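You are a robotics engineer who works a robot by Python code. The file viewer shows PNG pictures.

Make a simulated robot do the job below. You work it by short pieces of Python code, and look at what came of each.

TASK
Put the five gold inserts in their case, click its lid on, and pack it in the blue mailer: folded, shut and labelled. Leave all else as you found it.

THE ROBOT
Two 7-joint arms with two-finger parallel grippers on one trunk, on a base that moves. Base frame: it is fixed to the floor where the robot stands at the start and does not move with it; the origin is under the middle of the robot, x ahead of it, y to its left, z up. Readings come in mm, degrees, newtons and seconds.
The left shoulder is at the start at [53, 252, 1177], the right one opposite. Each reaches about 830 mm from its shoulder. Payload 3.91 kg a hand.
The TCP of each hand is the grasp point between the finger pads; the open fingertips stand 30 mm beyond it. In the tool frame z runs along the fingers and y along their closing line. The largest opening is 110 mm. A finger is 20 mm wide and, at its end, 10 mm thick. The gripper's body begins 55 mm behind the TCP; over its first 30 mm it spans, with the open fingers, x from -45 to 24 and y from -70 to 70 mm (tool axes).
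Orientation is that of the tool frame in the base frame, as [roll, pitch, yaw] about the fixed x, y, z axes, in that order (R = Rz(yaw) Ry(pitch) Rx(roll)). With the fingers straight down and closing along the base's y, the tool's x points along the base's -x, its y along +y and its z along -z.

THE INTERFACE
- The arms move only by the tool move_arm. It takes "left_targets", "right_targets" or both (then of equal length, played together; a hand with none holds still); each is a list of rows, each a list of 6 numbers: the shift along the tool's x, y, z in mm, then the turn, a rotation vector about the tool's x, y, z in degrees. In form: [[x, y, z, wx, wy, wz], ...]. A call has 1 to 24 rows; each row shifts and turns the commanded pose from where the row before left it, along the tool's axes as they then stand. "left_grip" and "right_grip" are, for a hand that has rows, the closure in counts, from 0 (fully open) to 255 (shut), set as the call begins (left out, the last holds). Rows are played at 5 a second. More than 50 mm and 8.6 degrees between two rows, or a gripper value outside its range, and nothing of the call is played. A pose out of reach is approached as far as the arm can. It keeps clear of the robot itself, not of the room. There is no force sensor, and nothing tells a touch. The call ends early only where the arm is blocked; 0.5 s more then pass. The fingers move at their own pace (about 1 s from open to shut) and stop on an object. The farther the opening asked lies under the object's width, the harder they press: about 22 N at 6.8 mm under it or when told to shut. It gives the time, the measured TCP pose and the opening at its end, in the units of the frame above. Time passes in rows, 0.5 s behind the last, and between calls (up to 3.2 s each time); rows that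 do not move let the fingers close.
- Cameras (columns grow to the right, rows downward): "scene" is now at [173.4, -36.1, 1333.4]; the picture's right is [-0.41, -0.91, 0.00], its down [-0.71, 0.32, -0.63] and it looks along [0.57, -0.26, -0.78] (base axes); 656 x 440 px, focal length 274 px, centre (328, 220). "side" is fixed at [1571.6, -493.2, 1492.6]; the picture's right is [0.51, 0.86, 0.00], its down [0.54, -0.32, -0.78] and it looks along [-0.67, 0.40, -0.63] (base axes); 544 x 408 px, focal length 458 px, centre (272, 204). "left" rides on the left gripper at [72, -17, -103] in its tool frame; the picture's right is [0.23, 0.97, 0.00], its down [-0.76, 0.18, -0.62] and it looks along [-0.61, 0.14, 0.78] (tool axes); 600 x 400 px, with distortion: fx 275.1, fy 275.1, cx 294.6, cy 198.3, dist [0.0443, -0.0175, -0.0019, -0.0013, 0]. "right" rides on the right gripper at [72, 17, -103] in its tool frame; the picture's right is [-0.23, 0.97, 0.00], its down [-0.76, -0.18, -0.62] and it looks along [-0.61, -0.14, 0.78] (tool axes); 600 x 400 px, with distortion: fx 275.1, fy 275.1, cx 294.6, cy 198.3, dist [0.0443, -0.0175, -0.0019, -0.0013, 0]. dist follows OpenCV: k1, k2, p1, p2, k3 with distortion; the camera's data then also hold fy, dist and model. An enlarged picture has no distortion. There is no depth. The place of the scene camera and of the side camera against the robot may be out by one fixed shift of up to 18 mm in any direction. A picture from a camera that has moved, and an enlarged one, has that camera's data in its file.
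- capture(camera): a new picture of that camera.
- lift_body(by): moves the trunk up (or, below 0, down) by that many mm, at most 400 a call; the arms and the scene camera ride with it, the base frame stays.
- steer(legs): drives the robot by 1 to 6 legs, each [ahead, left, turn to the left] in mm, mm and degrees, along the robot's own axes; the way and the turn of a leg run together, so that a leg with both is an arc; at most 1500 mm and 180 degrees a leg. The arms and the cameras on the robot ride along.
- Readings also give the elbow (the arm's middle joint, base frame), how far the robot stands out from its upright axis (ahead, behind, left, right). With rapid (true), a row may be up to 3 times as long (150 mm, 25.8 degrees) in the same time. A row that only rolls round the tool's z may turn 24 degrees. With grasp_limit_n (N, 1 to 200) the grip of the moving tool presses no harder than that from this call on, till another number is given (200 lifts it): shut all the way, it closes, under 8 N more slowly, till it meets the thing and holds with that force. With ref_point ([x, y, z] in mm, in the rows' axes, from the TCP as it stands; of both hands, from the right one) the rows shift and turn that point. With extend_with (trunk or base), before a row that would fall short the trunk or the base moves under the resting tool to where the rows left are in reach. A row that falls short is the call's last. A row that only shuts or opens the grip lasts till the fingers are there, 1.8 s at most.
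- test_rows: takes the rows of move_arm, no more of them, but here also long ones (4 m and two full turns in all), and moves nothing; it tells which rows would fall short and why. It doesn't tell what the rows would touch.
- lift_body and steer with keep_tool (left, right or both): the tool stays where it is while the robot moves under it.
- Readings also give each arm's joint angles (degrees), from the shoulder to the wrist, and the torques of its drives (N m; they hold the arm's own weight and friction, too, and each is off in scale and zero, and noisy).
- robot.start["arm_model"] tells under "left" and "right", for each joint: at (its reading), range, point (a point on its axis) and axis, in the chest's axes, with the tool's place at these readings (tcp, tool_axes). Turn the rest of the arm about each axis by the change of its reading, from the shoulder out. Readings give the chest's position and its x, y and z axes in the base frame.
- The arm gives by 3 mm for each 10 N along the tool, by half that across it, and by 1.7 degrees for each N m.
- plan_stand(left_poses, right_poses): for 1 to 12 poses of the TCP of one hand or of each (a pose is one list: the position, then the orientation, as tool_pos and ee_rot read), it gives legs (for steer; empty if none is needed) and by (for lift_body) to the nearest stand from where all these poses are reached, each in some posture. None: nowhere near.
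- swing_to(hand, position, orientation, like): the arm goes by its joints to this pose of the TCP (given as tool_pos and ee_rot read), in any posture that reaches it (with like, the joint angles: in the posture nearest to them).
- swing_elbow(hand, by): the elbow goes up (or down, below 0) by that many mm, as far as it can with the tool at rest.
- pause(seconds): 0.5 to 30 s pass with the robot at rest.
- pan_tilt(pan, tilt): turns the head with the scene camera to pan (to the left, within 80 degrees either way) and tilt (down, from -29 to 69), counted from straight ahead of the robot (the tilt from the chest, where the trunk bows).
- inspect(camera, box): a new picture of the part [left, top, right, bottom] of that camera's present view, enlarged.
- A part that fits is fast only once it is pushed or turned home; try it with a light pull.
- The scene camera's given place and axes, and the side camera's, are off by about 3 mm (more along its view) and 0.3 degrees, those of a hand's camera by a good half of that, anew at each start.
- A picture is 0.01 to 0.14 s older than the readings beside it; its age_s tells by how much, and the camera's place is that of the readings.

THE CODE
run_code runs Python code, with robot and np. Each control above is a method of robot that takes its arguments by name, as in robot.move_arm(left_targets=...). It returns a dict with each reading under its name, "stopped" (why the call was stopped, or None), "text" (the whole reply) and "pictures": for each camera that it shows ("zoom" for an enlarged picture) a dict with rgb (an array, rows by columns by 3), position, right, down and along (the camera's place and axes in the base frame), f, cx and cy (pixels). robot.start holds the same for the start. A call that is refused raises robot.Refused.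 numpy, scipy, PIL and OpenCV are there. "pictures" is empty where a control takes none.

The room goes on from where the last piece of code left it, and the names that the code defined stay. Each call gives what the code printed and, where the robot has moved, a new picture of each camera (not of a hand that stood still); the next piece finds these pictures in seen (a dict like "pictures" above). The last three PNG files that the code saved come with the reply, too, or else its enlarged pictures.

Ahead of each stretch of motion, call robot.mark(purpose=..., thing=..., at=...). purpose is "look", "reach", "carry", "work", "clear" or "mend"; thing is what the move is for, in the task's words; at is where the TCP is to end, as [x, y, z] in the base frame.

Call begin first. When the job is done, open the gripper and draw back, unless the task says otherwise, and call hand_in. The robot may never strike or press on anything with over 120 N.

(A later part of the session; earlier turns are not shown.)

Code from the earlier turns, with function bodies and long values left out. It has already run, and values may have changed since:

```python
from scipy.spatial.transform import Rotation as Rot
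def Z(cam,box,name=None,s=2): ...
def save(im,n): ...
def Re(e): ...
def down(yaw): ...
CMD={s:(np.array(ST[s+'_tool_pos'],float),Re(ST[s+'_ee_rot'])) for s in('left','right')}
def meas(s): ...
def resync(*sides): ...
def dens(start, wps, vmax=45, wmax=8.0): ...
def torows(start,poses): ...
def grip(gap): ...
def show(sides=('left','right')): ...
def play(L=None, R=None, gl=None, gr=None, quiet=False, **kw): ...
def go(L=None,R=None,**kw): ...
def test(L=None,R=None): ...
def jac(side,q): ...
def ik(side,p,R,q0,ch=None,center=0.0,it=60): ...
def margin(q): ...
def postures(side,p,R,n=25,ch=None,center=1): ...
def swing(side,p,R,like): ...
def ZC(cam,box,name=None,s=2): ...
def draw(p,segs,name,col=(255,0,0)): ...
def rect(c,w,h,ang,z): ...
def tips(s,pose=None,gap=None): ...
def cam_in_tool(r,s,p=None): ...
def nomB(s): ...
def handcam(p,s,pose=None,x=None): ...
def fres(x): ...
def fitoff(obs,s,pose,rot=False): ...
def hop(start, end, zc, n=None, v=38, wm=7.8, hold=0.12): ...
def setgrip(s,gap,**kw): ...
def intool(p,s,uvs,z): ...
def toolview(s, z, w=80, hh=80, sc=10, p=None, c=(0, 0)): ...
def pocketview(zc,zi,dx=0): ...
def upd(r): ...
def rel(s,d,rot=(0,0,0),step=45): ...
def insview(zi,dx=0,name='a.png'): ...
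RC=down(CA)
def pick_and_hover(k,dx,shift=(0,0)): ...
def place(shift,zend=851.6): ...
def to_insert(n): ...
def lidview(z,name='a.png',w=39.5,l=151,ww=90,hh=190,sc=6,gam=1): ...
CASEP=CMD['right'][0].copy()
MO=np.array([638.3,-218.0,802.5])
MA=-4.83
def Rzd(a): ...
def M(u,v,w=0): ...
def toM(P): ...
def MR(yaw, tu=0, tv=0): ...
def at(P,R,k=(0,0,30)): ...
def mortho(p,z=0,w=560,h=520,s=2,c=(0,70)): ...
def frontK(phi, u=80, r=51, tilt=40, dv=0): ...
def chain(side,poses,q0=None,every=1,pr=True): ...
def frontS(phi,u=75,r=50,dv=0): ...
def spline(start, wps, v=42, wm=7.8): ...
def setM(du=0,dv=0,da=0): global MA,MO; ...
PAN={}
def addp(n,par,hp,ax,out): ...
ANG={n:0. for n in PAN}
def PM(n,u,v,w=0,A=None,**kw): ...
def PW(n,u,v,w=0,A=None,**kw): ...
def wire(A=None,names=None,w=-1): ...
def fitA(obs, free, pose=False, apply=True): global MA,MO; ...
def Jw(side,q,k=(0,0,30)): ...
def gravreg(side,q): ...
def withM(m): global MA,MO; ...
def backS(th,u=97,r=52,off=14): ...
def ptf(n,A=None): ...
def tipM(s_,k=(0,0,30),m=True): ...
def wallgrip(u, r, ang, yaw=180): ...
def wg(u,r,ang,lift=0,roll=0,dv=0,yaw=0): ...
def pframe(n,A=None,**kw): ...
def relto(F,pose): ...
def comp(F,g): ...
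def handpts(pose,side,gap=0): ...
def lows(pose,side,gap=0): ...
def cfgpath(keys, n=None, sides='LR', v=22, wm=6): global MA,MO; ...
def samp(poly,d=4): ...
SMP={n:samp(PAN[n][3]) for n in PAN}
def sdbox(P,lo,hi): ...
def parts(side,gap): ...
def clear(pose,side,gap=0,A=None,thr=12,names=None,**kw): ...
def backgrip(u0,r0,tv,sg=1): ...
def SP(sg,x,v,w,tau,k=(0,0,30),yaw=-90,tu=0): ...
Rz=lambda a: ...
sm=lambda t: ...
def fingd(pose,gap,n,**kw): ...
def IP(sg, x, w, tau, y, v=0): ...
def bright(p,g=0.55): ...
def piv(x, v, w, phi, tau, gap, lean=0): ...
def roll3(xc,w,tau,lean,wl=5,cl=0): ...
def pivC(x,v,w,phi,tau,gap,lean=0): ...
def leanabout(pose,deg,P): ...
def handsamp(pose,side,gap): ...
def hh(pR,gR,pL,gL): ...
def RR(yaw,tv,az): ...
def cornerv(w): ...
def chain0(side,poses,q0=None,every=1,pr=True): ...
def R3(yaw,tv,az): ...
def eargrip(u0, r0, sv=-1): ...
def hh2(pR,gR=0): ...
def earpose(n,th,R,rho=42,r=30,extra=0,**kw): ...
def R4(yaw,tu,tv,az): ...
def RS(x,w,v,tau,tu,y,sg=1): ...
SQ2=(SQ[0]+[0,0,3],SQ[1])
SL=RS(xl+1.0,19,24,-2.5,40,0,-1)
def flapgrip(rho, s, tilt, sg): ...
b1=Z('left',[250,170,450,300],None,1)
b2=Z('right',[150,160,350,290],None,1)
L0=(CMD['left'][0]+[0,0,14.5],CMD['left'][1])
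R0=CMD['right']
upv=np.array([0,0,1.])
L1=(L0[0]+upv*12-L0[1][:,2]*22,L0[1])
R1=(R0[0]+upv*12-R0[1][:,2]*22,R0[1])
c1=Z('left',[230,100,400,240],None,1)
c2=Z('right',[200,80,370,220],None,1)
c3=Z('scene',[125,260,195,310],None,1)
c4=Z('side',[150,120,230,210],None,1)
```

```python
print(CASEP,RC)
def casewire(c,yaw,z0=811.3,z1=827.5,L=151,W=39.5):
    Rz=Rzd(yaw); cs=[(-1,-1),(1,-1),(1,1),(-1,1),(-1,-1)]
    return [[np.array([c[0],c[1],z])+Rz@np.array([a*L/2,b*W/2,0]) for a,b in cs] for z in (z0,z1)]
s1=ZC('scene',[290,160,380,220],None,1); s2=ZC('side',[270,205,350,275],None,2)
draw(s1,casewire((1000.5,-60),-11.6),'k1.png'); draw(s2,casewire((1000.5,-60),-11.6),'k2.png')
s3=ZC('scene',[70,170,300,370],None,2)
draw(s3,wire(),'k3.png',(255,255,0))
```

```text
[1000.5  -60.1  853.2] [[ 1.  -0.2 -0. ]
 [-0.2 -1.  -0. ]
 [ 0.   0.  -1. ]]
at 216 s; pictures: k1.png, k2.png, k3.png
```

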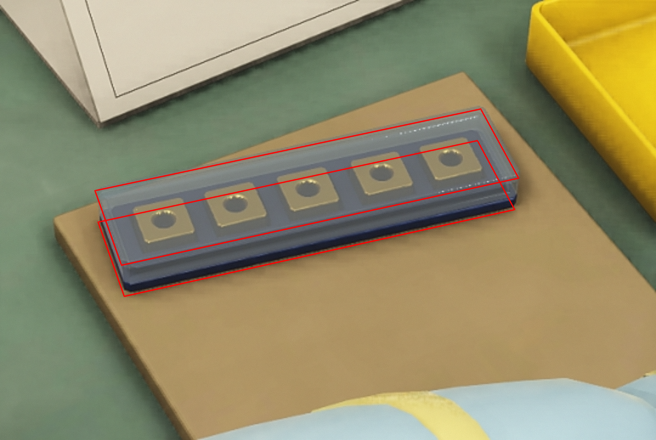

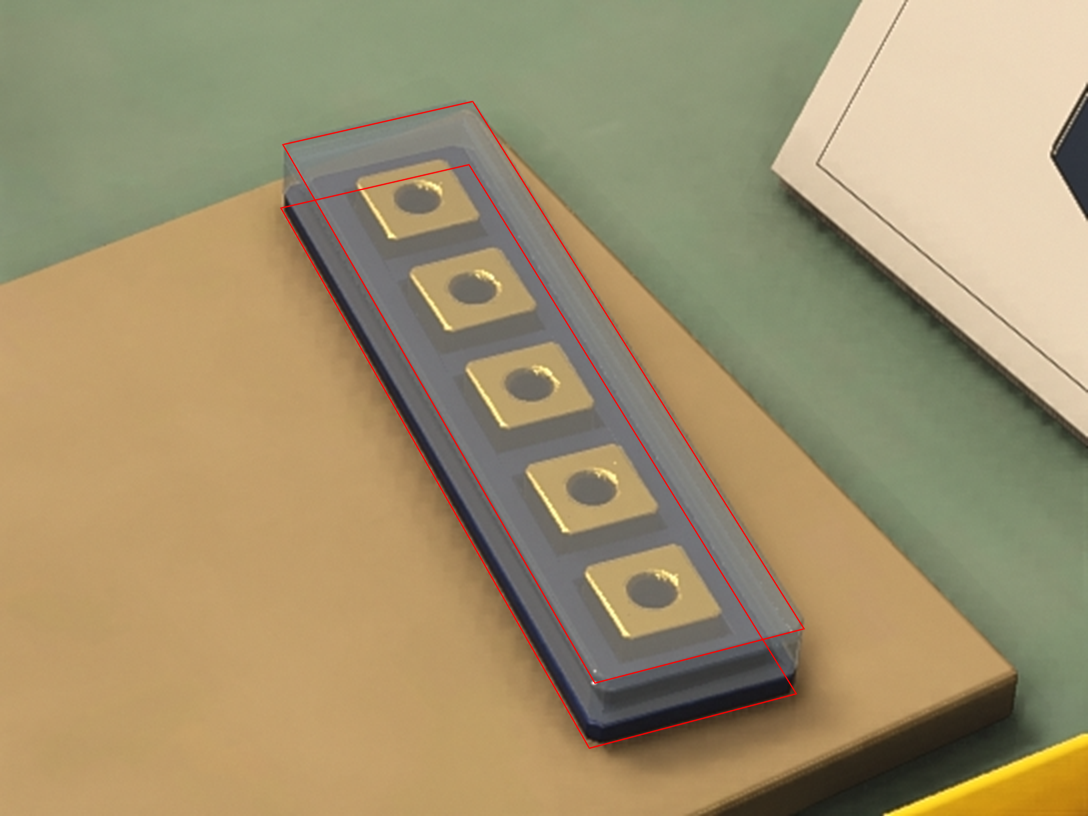

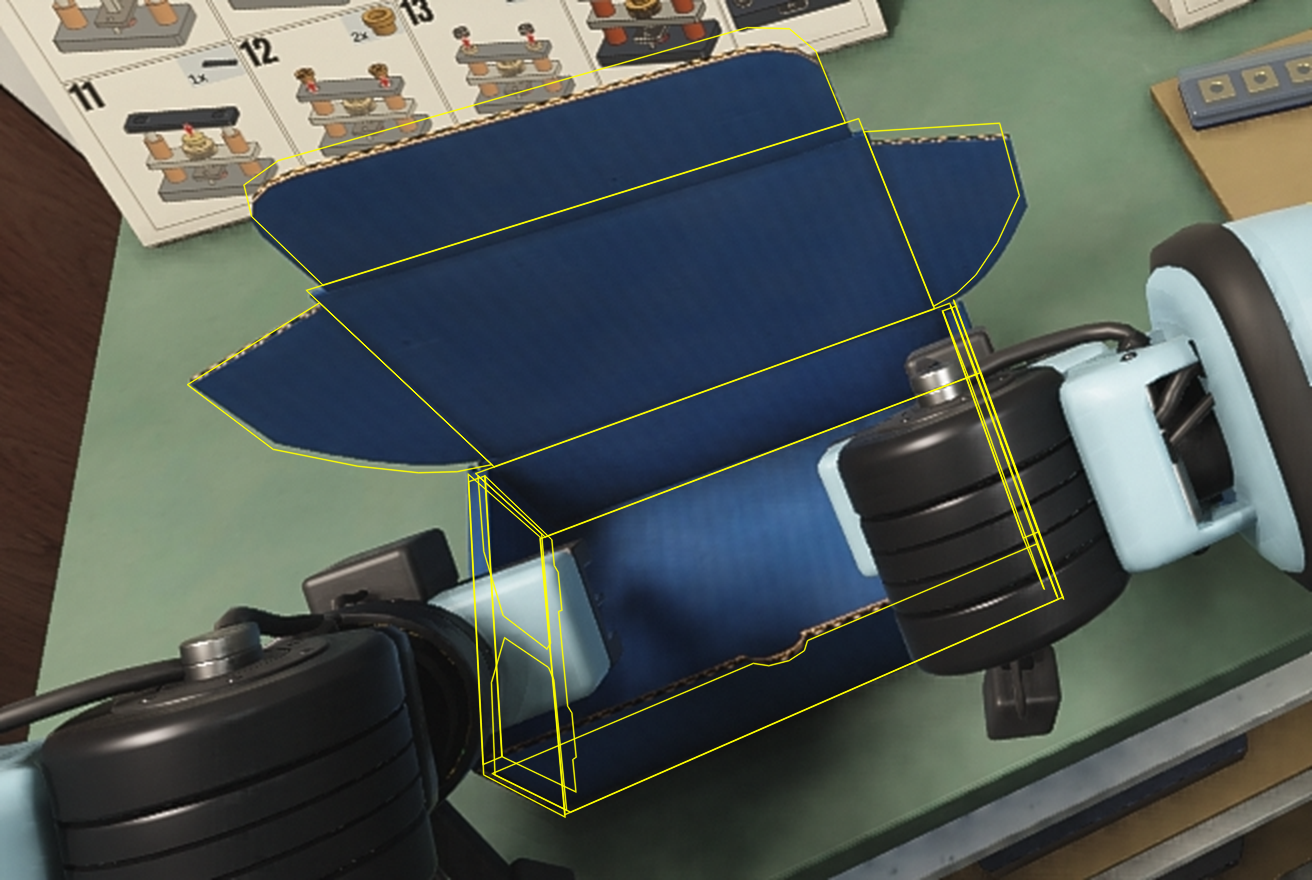

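```python
ANG['lid']=2; 
CG=np.array([1000.5,-60.1,844.5])
def slerp(Ra,Rb,t): return Ra@Rot.from_rotvec(Rot.from_matrix(Ra.T@Rb).as_rotvec()*t).as_matrix()
Rr=CMD['right'][1]; pr=CMD['right'][0]
PRr=spline(CMD['right'],[(pr+[0,-22,62],Rr),((880,-235,950),slerp(Rr,RC,.55)),((1000.5,-75,945),RC),((1000.5,-60.1,885),RC)])
FGL=comp(pframe('flL'),flapgrip(30,88,15,-1))
preL=(FGL[0]-FGL[1][:,2]*55,FGL[1])
Rl=CMD['left'][1]; pl=CMD['left'][0]
PLl=spline(CMD['left'],[(pl+[0,-22,62],Rl),(M(-150,-30,200),slerp(Rl,preL[1],.5)),(preL[0]+[-3,-25,25],preL[1]),preL])
print(len(PRr),len(PLl),toM(preL[0]))
chain0('right',PRr+[(CG,RC)],every=3); chain0('left',PLl+[FGL],every=3)
for i,w in enumerate(PRr): print('R',i,np.round(toM(w[0])),clear(w,'right',34))
for i,w in enumerate(PLl): print('L',i,np.round(toM(w[0])),clear(w,'left',34))
print(test(R=PRr+[(CG,RC)])); print(test(L=PLl+[FGL]))
```

```text
13 13 [-149.8   64.9  232.1]
0 [ 86.  21. -88. 118.  26. -97.  86.] 0.0 elbow [1051. -377. 1037.] wrist [ 743. -354. 1049.]
3 [ 94.  36. -84. 125.  46. -87.  60.] 0.0 elbow [1128. -399. 1089.] wrist [ 827. -333. 1104.]
6 [100.  45. -84. 116.  66. -79.  24.] 0.0 elbow [1169. -424. 1124.] wrist [ 900. -273. 1126.]
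9 [104.  42. -85.  90.  81. -82. -20.] 0.0 elbow [1154. -407. 1141.] wrist [ 963. -165. 1135.]
12 [102.  25. -88.  48.  84. -82. -59.] 0.0 elbow [1071. -357. 1121.] wrist [1001.  -60. 1075.]
13 [ 99.  22. -88.  43.  84. -78. -62.] 0.0 elbow [1058. -356. 1101.] wrist [1001.  -60. 1035.]
0 [ 104.   46. -107.  131.   29.  -80.   94.] 0.0 elbow [ 233. -357. 1130.] wrist [ 530. -344. 1048.]
3 [ 117.   58. -107.  137.   49.  -67.   64.] 0.0 elbow [ 183. -398. 1185.] wrist [ 479. -335. 1125.]
6 [ 126.   62. -107.  130.   74.  -60.   25.] 0.0 elbow [ 166. -422. 1212.] wrist [ 445. -296. 1171.]
9 [ 130.   58. -105.  117.   97.  -65.  -12.] 0.0 elbow [ 182. -406. 1229.] wrist [ 436. -232. 1211.]
12 [ 127.   47. -103.   94.  109.  -75.  -45.] 0.0 elbow [ 230. -360. 1232.] wrist [ 449. -142. 1218.]
13 [ 122.   45. -105.   95.  106.  -69.  -43.] 0.0 elbow [ 239. -350. 1211.] wrist [ 463. -142. 1165.]
R 0 [110. -14.  98.] {'tip+:strR': 6.3, 'tip+:inR': 6.2}
R 1 [132. -18. 121.] {}
R 2 [153. -17. 131.] {}
R 3 [174. -14. 136.] {}
R 4 [196.  -9. 139.] {}
R 5 [217.   1. 142.] {}
R 6 [238.  16. 144.] {}
R 7 [259.  35. 145.] {}
R 8 [281.  61. 145.] {}
R 9 [302.  92. 144.] {}
R 10 [323. 125. 137.] {}
R 11 [341. 157. 118.] {}
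R 12 [347. 176.  82.] {}
L 0 [-108.  -14.   99.] {'tip-:strL': 9.0, 'tip-:inL': 8.9}
L 1 [-115.  -22.  132.] {}
L 2 [-122.  -26.  151.] {}
L 3 [-129.  -27.  165.] {}
L 4 [-136.  -26.  177.] {}
L 5 [-141.  -24.  189.] {}
L 6 [-145.  -19.  200.] {}
L 7 [-148.  -12.  211.] {}
L 8 [-150.   -3.  221.] {}
L 9 [-151.    8.  231.] {}
L 10 [-151.   20.  239.] {}
L 11 [-151.   37.  244.] {}
L 12 [-150.   65.  232.] {}
every row is in reach
every row is in reach
at 216 s; pictures: scene, side
```

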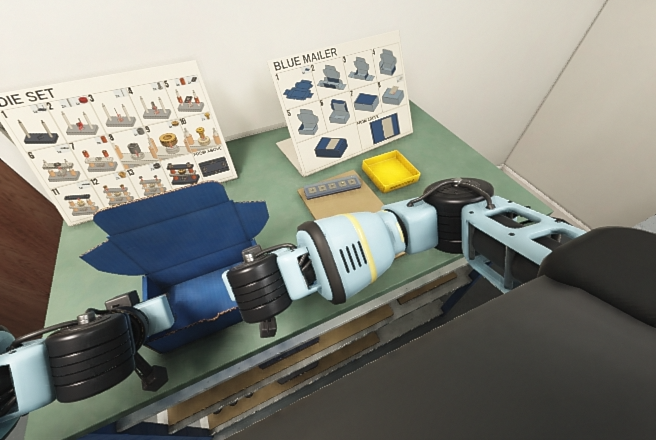

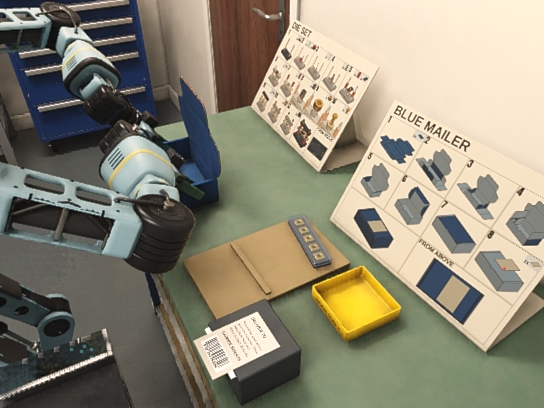

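```python
robot.mark(purpose='reach',thing='case with the gold inserts',at=[float(x) for x in CG])
r=play(L=PLl,R=PRr,gl=36,gr=60)
s3=ZC('scene',[70,170,300,370],None,2)
draw(s3,wire(),'k3.png',(255,255,0))
s4=ZC('side',[120,60,260,220],None,2)
draw(s4,wire(),'k4.png',(255,255,0))
```

```text
left pos [ 498.7 -137.7 1031.9] rot [179.7  14.1 176.5] gap 35.8 | err [ 0.9  3.8 -2.7] [-0.7  0.9 -0.1] q [ 126.   46. -103.   93.  109.  -76.  -45.]
right pos [1004.   -61.8  887.6] rot [179.8   0.1 -11.7] gap 60.3 | err [ 3.5 -1.7  2.6] [-0.2  0.1 -0.1] q [102.  25. -88.  48.  84. -82. -60.]
at 219 s; pictures: scene, right, left, side, k3.png, k4.png
```

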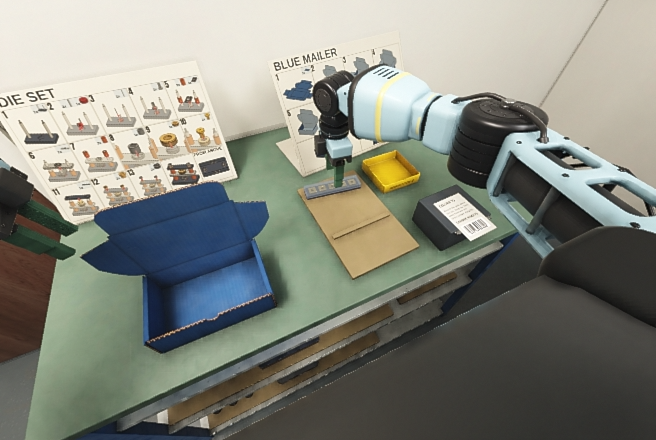

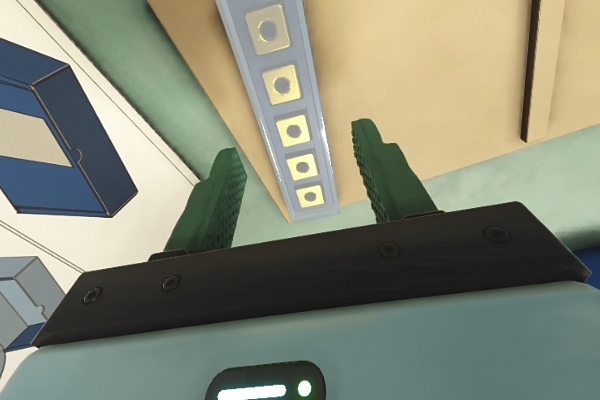

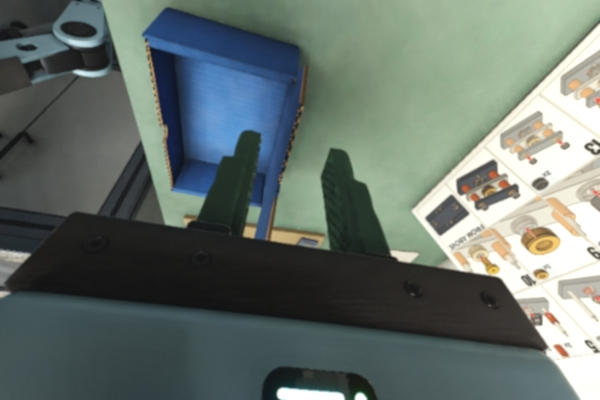

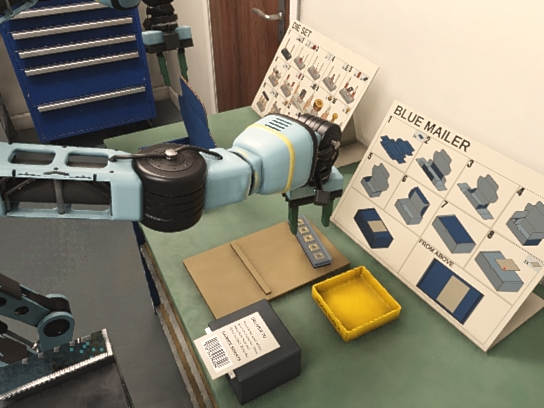

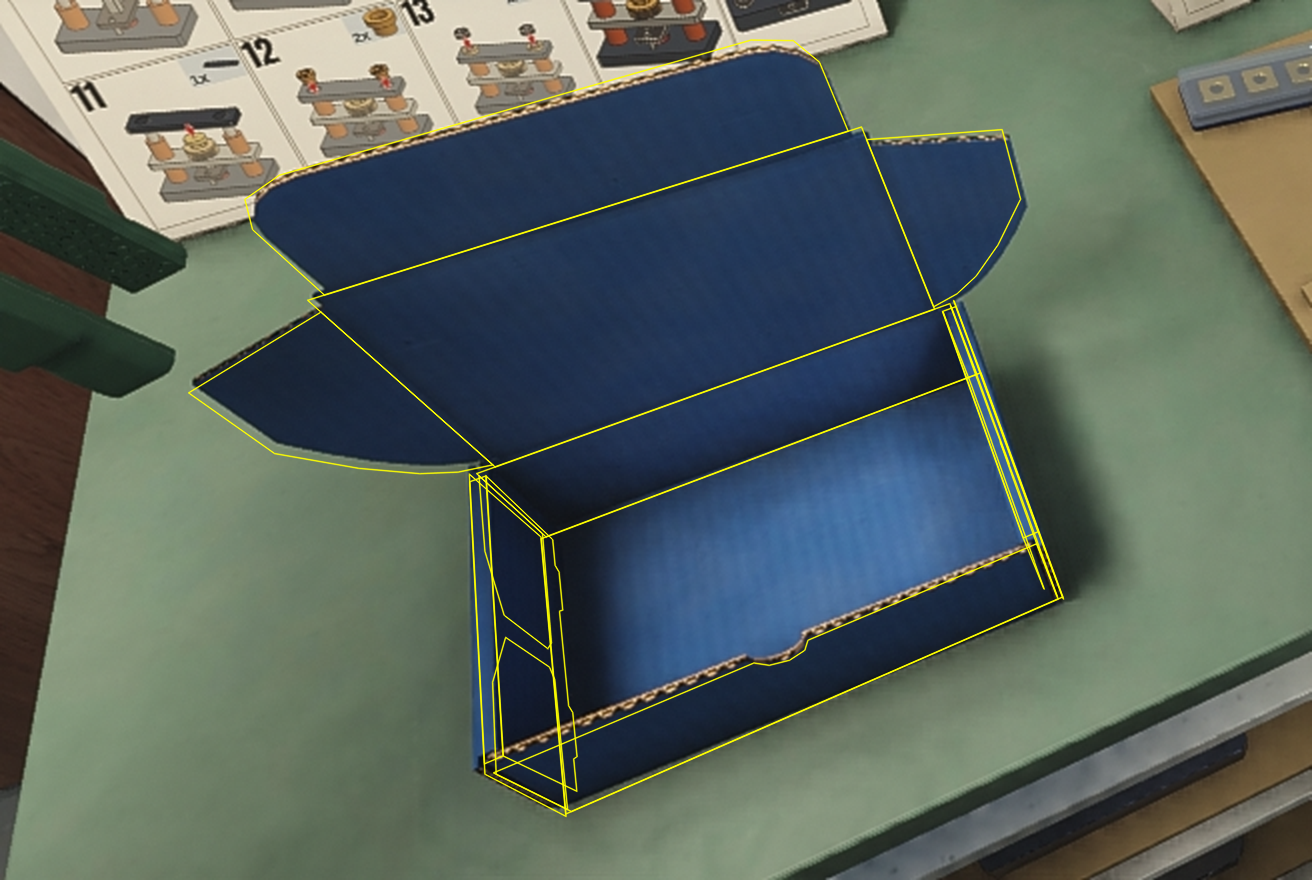

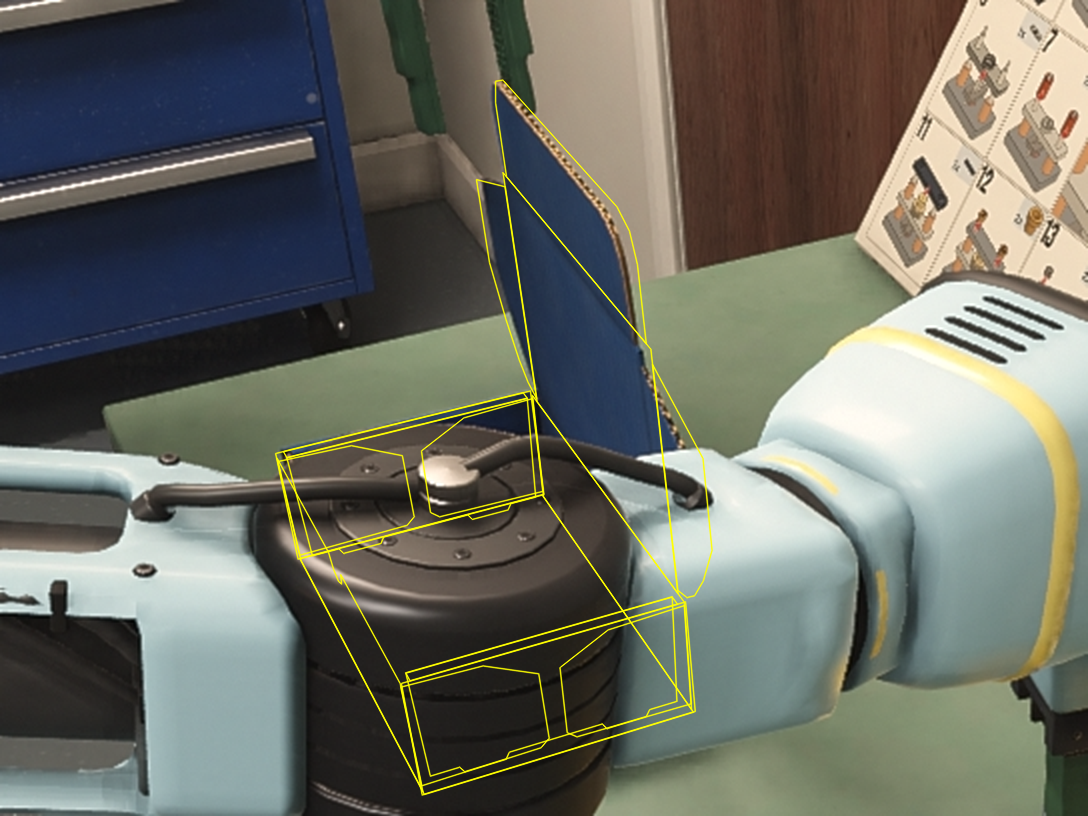

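```python
d1=ZC('scene',[125,265,225,355],None,2); save(bright(d1,.45)['rgb'],'d1.png')
d2=Z('left',[160,140,290,220],None,2); save(bright(d2,.5)['rgb'],'d2.png')
d3=Z('left',[130,0,330,130],None,2); save(bright(d3,.6)['rgb'],'d3.png')
```

```text
at 219 s; pictures: d1.png, d2.png, d3.png
```

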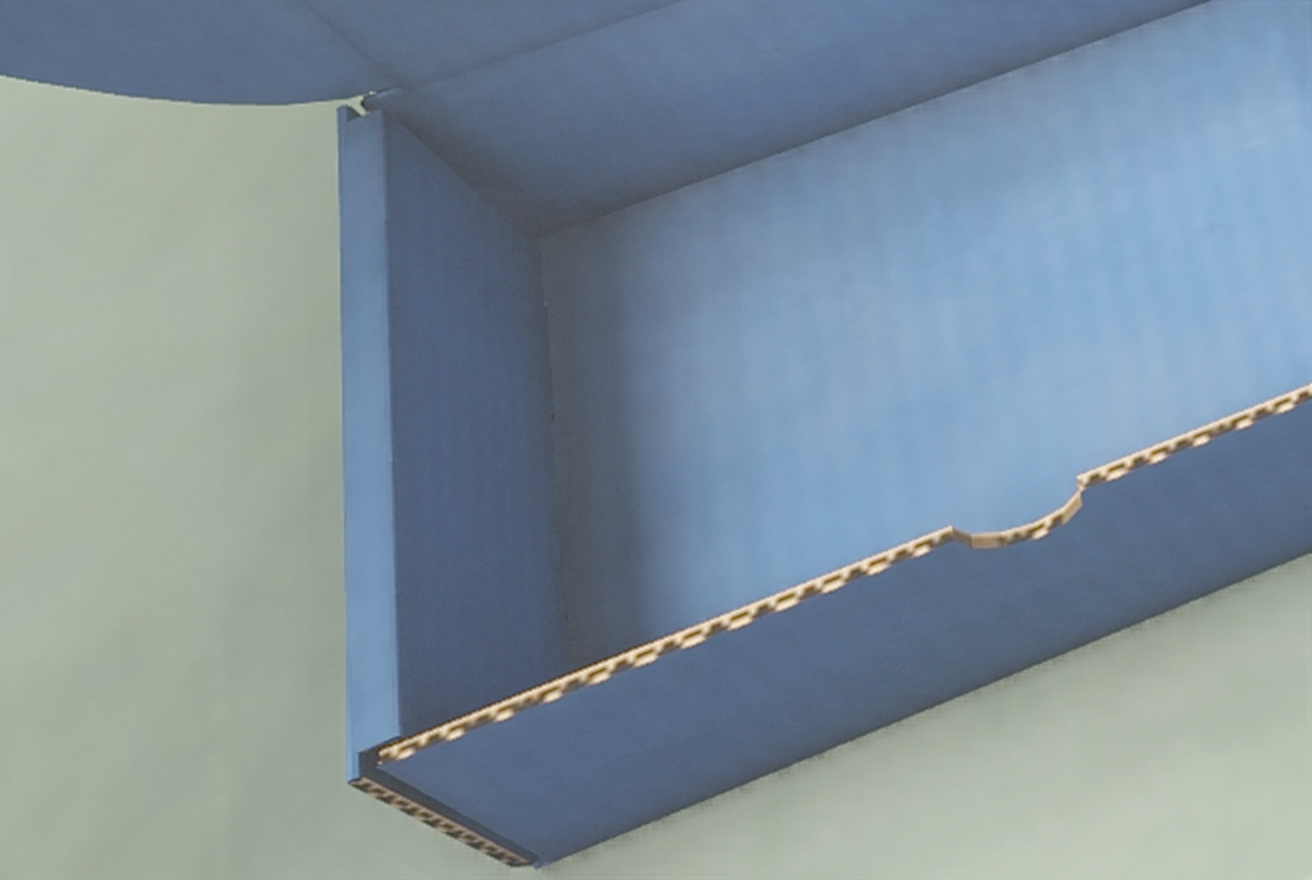

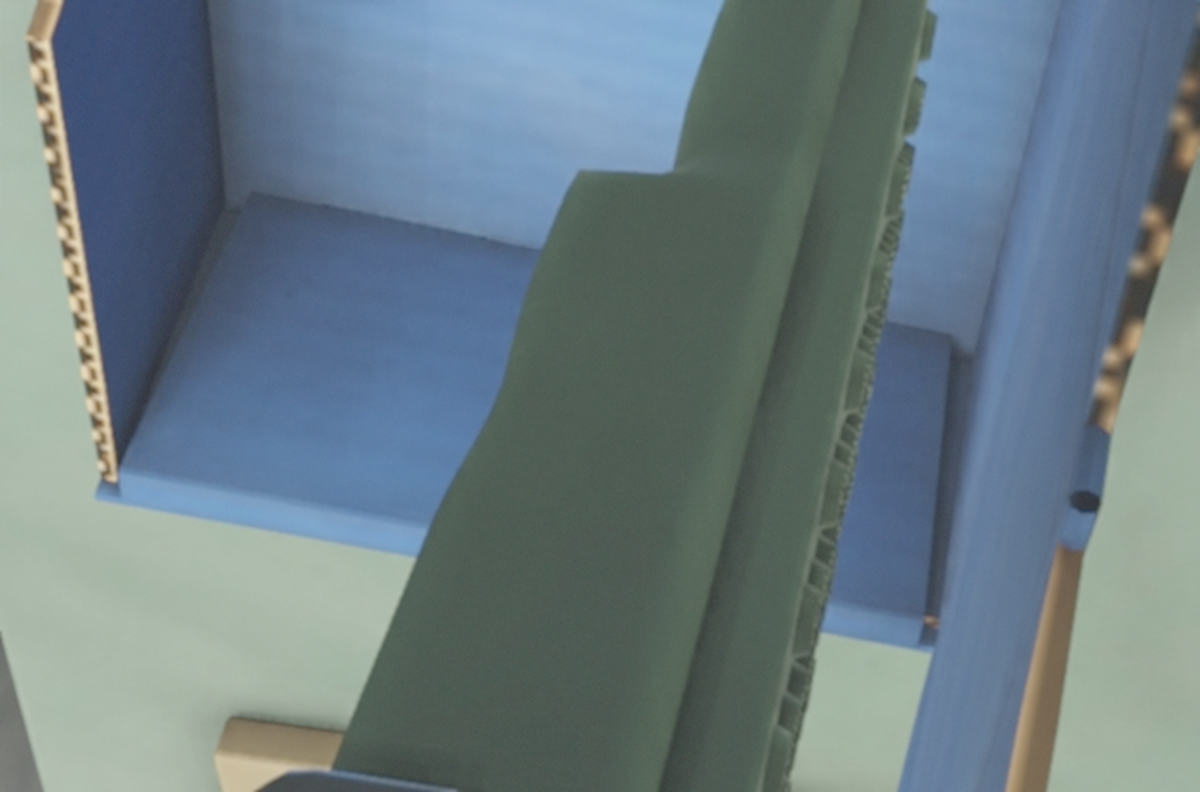

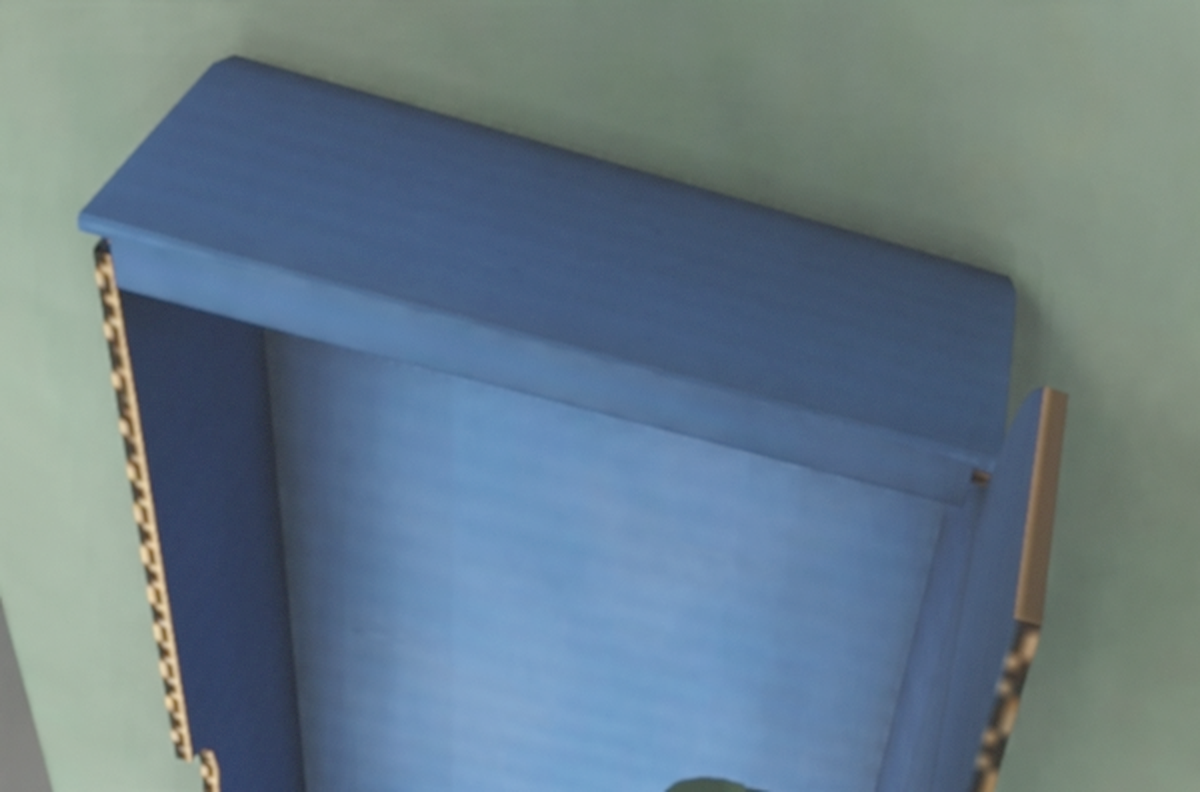

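```python
e1=ZC('scene',[200,170,290,320],None,2); save(bright(e1,.6)['rgb'],'e1.png')
e2=ZC('scene',[70,195,170,285],None,2); save(bright(e2,.6)['rgb'],'e2.png')
pr_=handcam(Z('right',[150,0,450,250],None,2),'right',meas('right'))
draw(pr_,casewire((1000.5,-60),-11.6),'e3.png')
```

```text
at 219 s; pictures: e1.png, e2.png, e3.png
```

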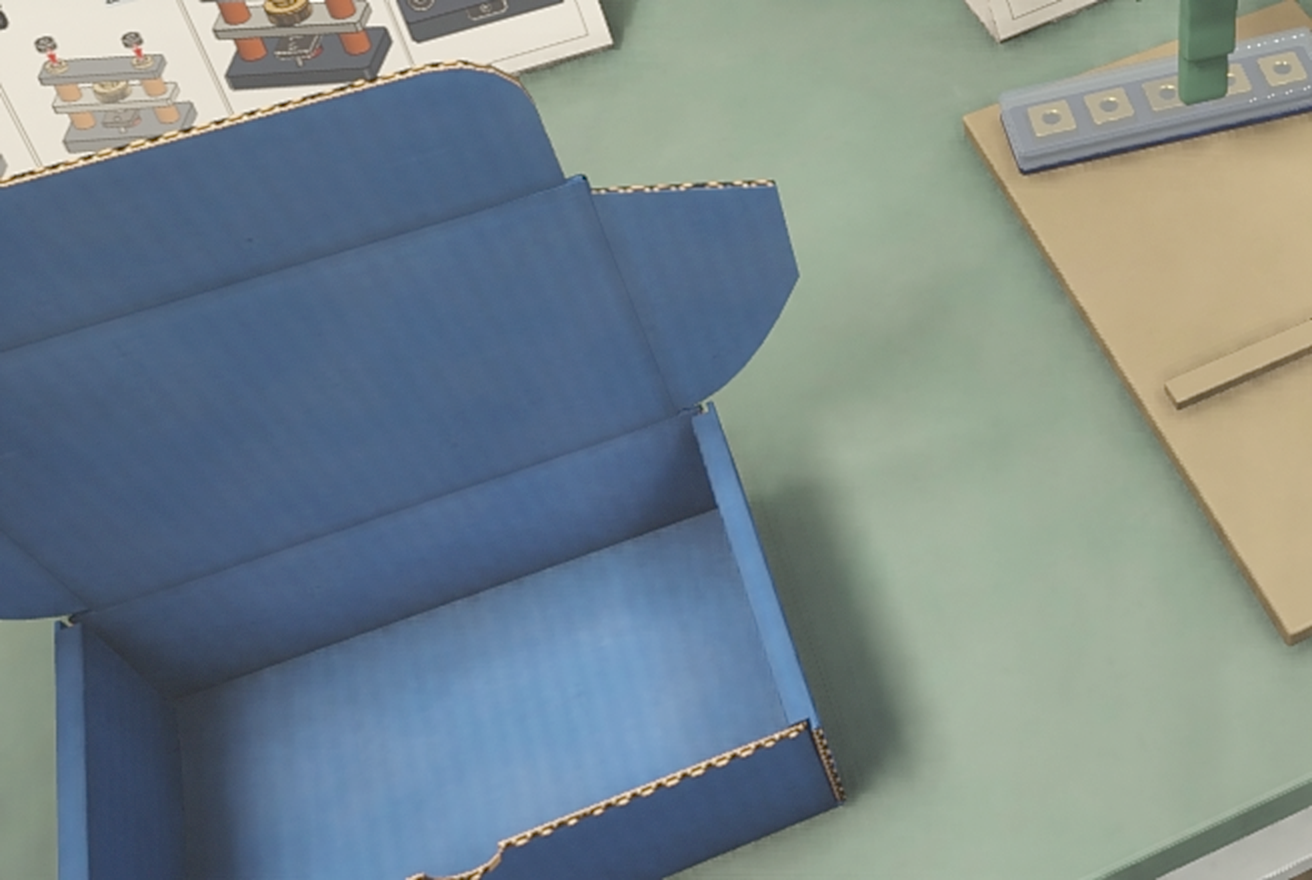

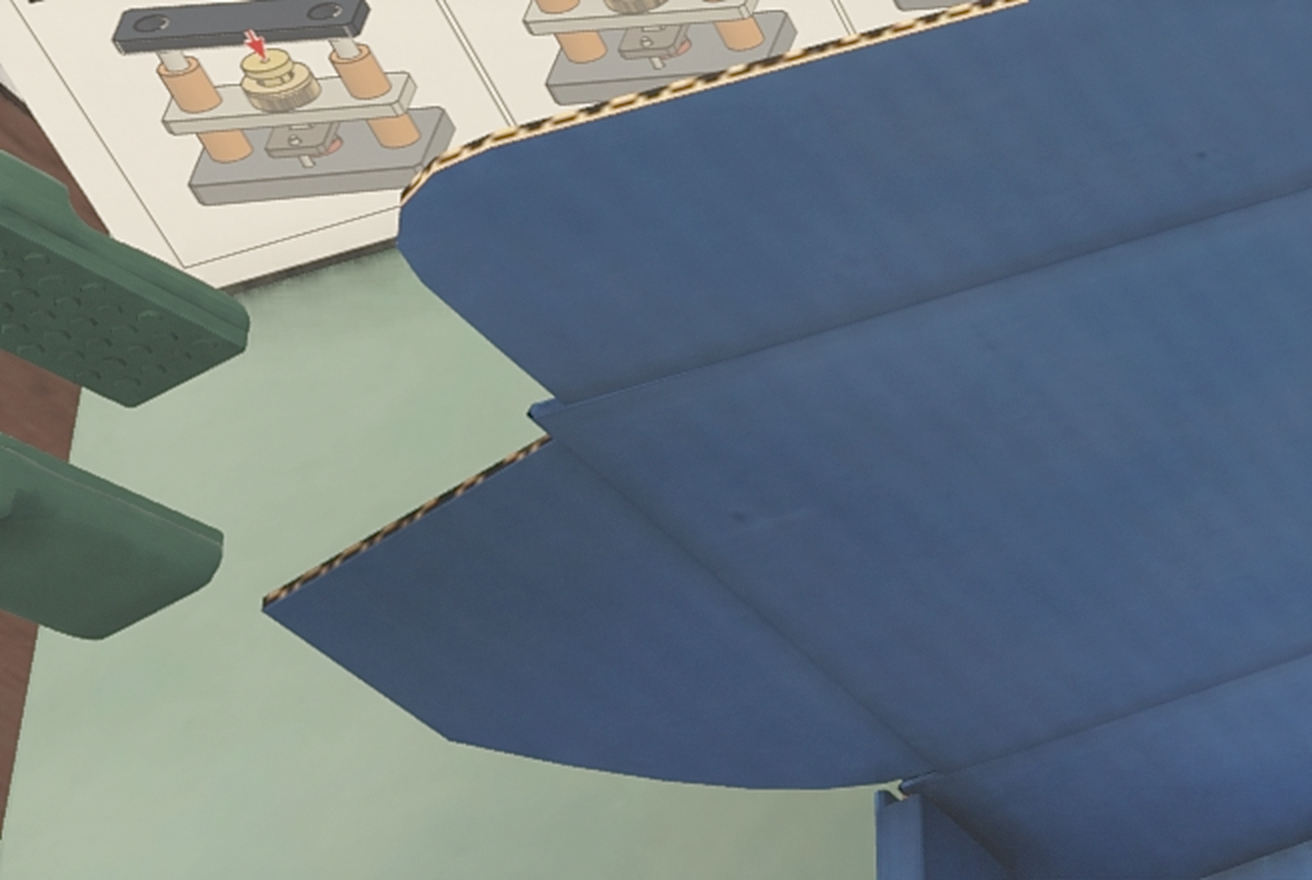

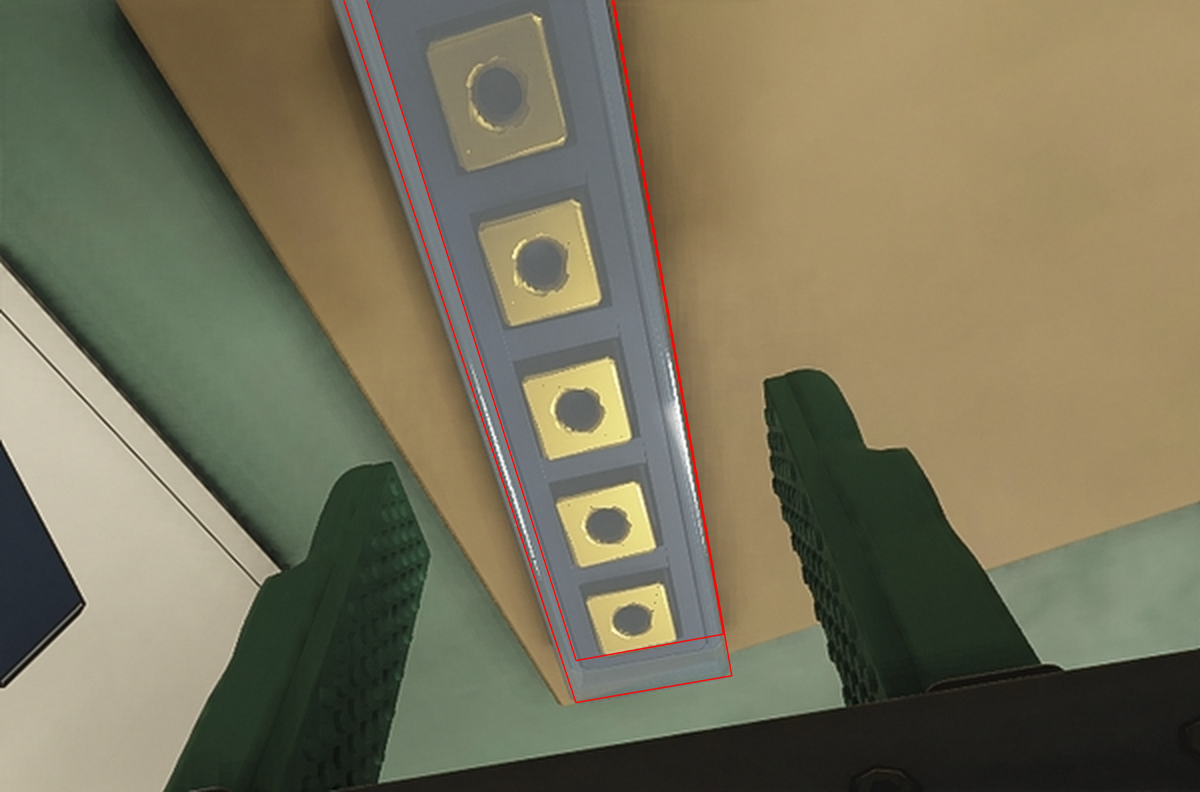

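```python
obs=[(d1,'front',(-105.3,-129.5,-1.2),(381,754)),(d1,'front',(-10.5,-129.5,-1.2),(953,533)),(d1,'front',(10.5,-129.5,-1.2),(1082,483)),
(e1,'front',(105.3,-129.5,-1.2),(808,724)),(e1,'flR',(150.5,233,-1.2),(775,183)),(e1,'flR',(150.5,186,-1.2),(799,275)),(e1,'lid',(97.8,259,-1.2),(585,178)),
(e2,'flL',(-150.5,233,-1.2),(264,605)),(e2,'flL',(-150.5,186,0),(449,740)),(e2,'lid',(-97.8,259,-1.2),(530,411)),(e2,'back',(-105.3,129.5,-1.2),(903,787)),(e1,'back',(105.3,129.5,-1.2),(700,408))]
fitA(obs,['front','back','lid'],pose=True); print(MO,MA)
robot.mark(purpose='reach',thing='case with the gold inserts',at=[float(x) for x in CG])
r=go(R=[(np.array([999.0,-59.5,850]),RC,20),(np.array([999.0,-59.5,843.8]),RC,8)])
```

```text
{'front': 91.7, 'back': 89.0, 'lid': 3.0} pose [-0.1  0.5 -1.6] res [-0.6  0.4  0.5 -0.6 -1.1 -0.1 -1.   0.7  0.  -0.4 -0.2 -0.8  0.5 -0.4  0.4  0.4  1.2  0.9 -0.1  0.2 -0.3  0.1  0.7 -0.3]
[ 643.5 -214.6  802.5] -5.006918869587088
right pos [1000.7  -59.2  844.6] rot [179.8   0.  -11.7] gap 60.3 | err [1.7 0.3 0.8] [-0.2  0.  -0.1] q [ 98.  22. -87.  42.  83. -78. -62.]
at 221 s; pictures: scene, right, side
```

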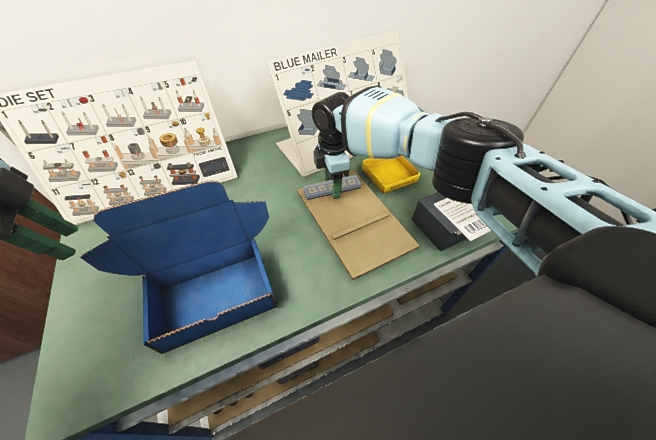

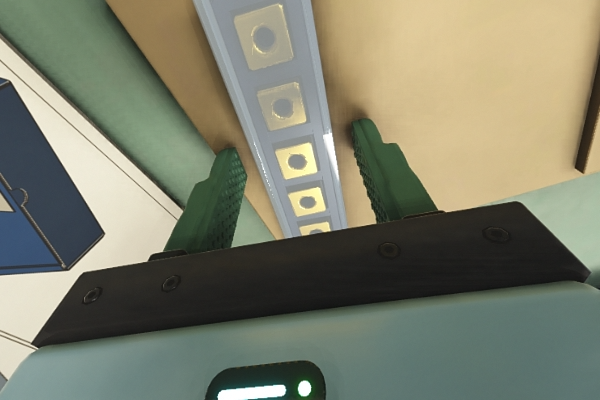

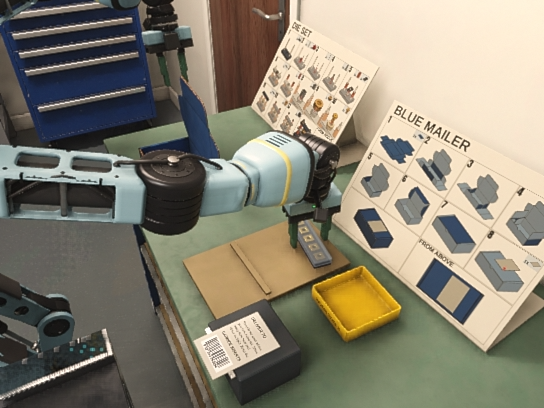

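```python
r=setgrip('right',0)
RB=down(MA)
zplace=802.5+(meas('right')[0][2]-811.3)
PB=M(0,-16,zplace-802.5)
c0=CMD['right']
PC=spline(c0,[(c0[0]+[0,0,45],RC),(M(325,120,130),RC),(M(265,-20,135),slerp(RC,RB,.6)),(M(90,-24,135),RB),(M(0,-20,135),RB),(M(0,-17,85),RB),(PB+[0,0,12],RB)],v=38)
print(len(PC),zplace)
chain0('right',PC,every=4)
def caseclear(w):
    # case corner samples vs. panels
    g=np.array([[a,b,c] for a in np.linspace(-75.5,75.5,16) for b in(-20,0,20) for c in(17,33.5)])
    P=w[0]+g@w[1].T; out={}
    for n in PAN:
        t,Rp=pframe(n); S=SMP[n]@Rp.T+t; d=np.min(np.linalg.norm(P[:,None]-S[None],axis=2))
        if d<20: out[n]=round(float(d))
    return out
for i,w in enumerate(PC): print(i,np.round(toM(w[0])),clear(w,'right',39),caseclear(w),hh(w,39,meas('left'),36))
print(test(R=PC))
```

```text
right pos [1000.7  -59.3  844.6] rot [179.8   0.  -11.7] gap 39.5 | err [1.7 0.2 0.8] [-0.2  0.  -0.1] q [ 98.  22. -87.  42.  83. -78. -62.]
16 835.8000000000001
0 [101.  26. -87.  50.  83. -82. -58.] 0.0 elbow [1075. -361. 1117.] wrist [ 997.  -66. 1070.]
4 [104.  42. -87.  95.  83. -88. -32.] 0.0 elbow [1155. -410. 1139.] wrist [ 945. -185. 1125.]
8 [103.  32. -88. 108.  82. -90. -12.] 0.0 elbow [1106. -375. 1131.] wrist [ 823. -252. 1128.]
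12 [104.   7. -88.  90.  81. -91.  -7.] 0.0 elbow [ 970. -330. 1128.] wrist [ 675. -239. 1127.]
15 [ 96.  -0. -94.  77.  75. -83. -10.] 0.0 elbow [ 928. -338. 1083.] wrist [ 642. -230. 1038.]
0 [339. 179.  77.] {} {} ('wrist', 413.5)
1 [334. 156. 106.] {} {} ('wrist', 402.8)
2 [324. 124. 121.] {} {} ('wrist', 389.4)
3 [312.  90. 129.] {} {} ('wrist', 374.9)
4 [297.  56. 132.] {} {} ('wrist', 360.1)
5 [280.  23. 133.] {} {} ('wrist', 343.2)
6 [253.  -2. 134.] {} {} ('wrist', 318.9)
7 [219. -16. 135.] {} {} ('wrist', 288.0)
8 [182. -22. 135.] {} {} ('wrist', 253.4)
9 [145. -23. 135.] {} {} ('wrist', 217.7)
10 [108. -23. 135.] {} {} ('wrist', 182.3)
11 [ 71. -23. 135.] {} {} ('wrist', 147.4)
12 [ 34. -21. 135.] {} {} ('wrist', 112.9)
13 [  2. -19. 119.] {'body:lid': 11.3, 'body:tuck': 10.4} {} ('wrist', 81.9)
14 [ -0. -17.  82.] {'body:lid': 9.7} {} ('wrist', 80.5)
15 [  0. -16.  45.] {'body:lid': 9.8} {'base': 13} ('wrist', 86.9)
every row is in reach
at 222 s; pictures: scene, right, side
```

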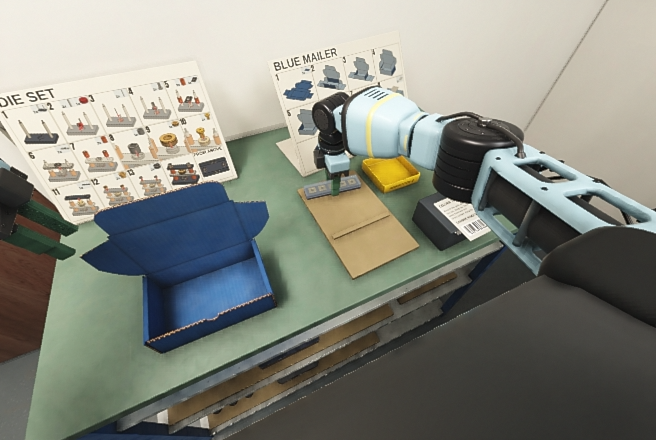

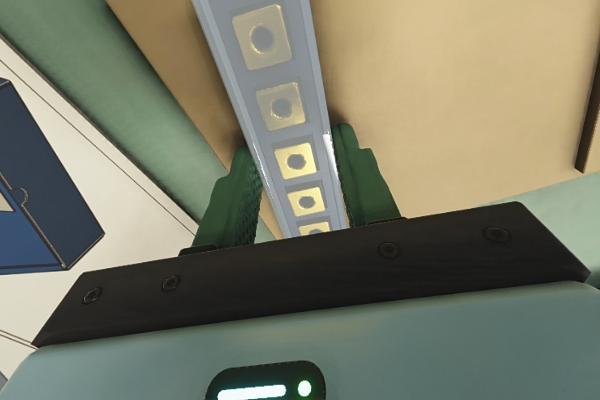

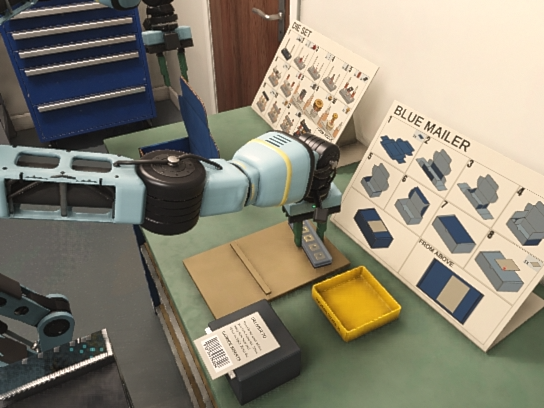

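```python
PB=M(0,-17,zplace-802.5)
PC=spline(c0,[(c0[0]+[0,0,45],RC),(M(325,120,130),RC),(M(265,-20,135),slerp(RC,RB,.6)),(M(90,-26,135),RB),(M(0,-23,135),RB),(M(0,-19,90),RB),(PB+[0,0,30],RB)],v=36)
PC+=dens(PC[-1],[(PB+[0,0,12],RB,18),(PB+[0,0,4],RB,8)])
robot.mark(purpose='carry',thing='case with the gold inserts',at=[float(x) for x in PB])
r=play(R=PC)
print(toM(meas('right')[0]))
s3=ZC('scene',[70,170,300,370],None,2); draw(s3,wire(names=['front','back','lid','outL','outR']),'k3.png',(255,255,0))
s4=ZC('side',[120,60,260,220],'k4.png',2)
```

```text
right pos [ 644.3 -230.3  841.7] rot [179.8   0.   -5.2] gap 39.5 | err [2.3 1.2 1.9] [-0.2  0.  -0.2] q [ 96.  -0. -95.  77.  75. -82. -10.]
[  2.2 -15.6  39.2]
at 226 s; pictures: scene, right, side, k3.png, k4.png
```

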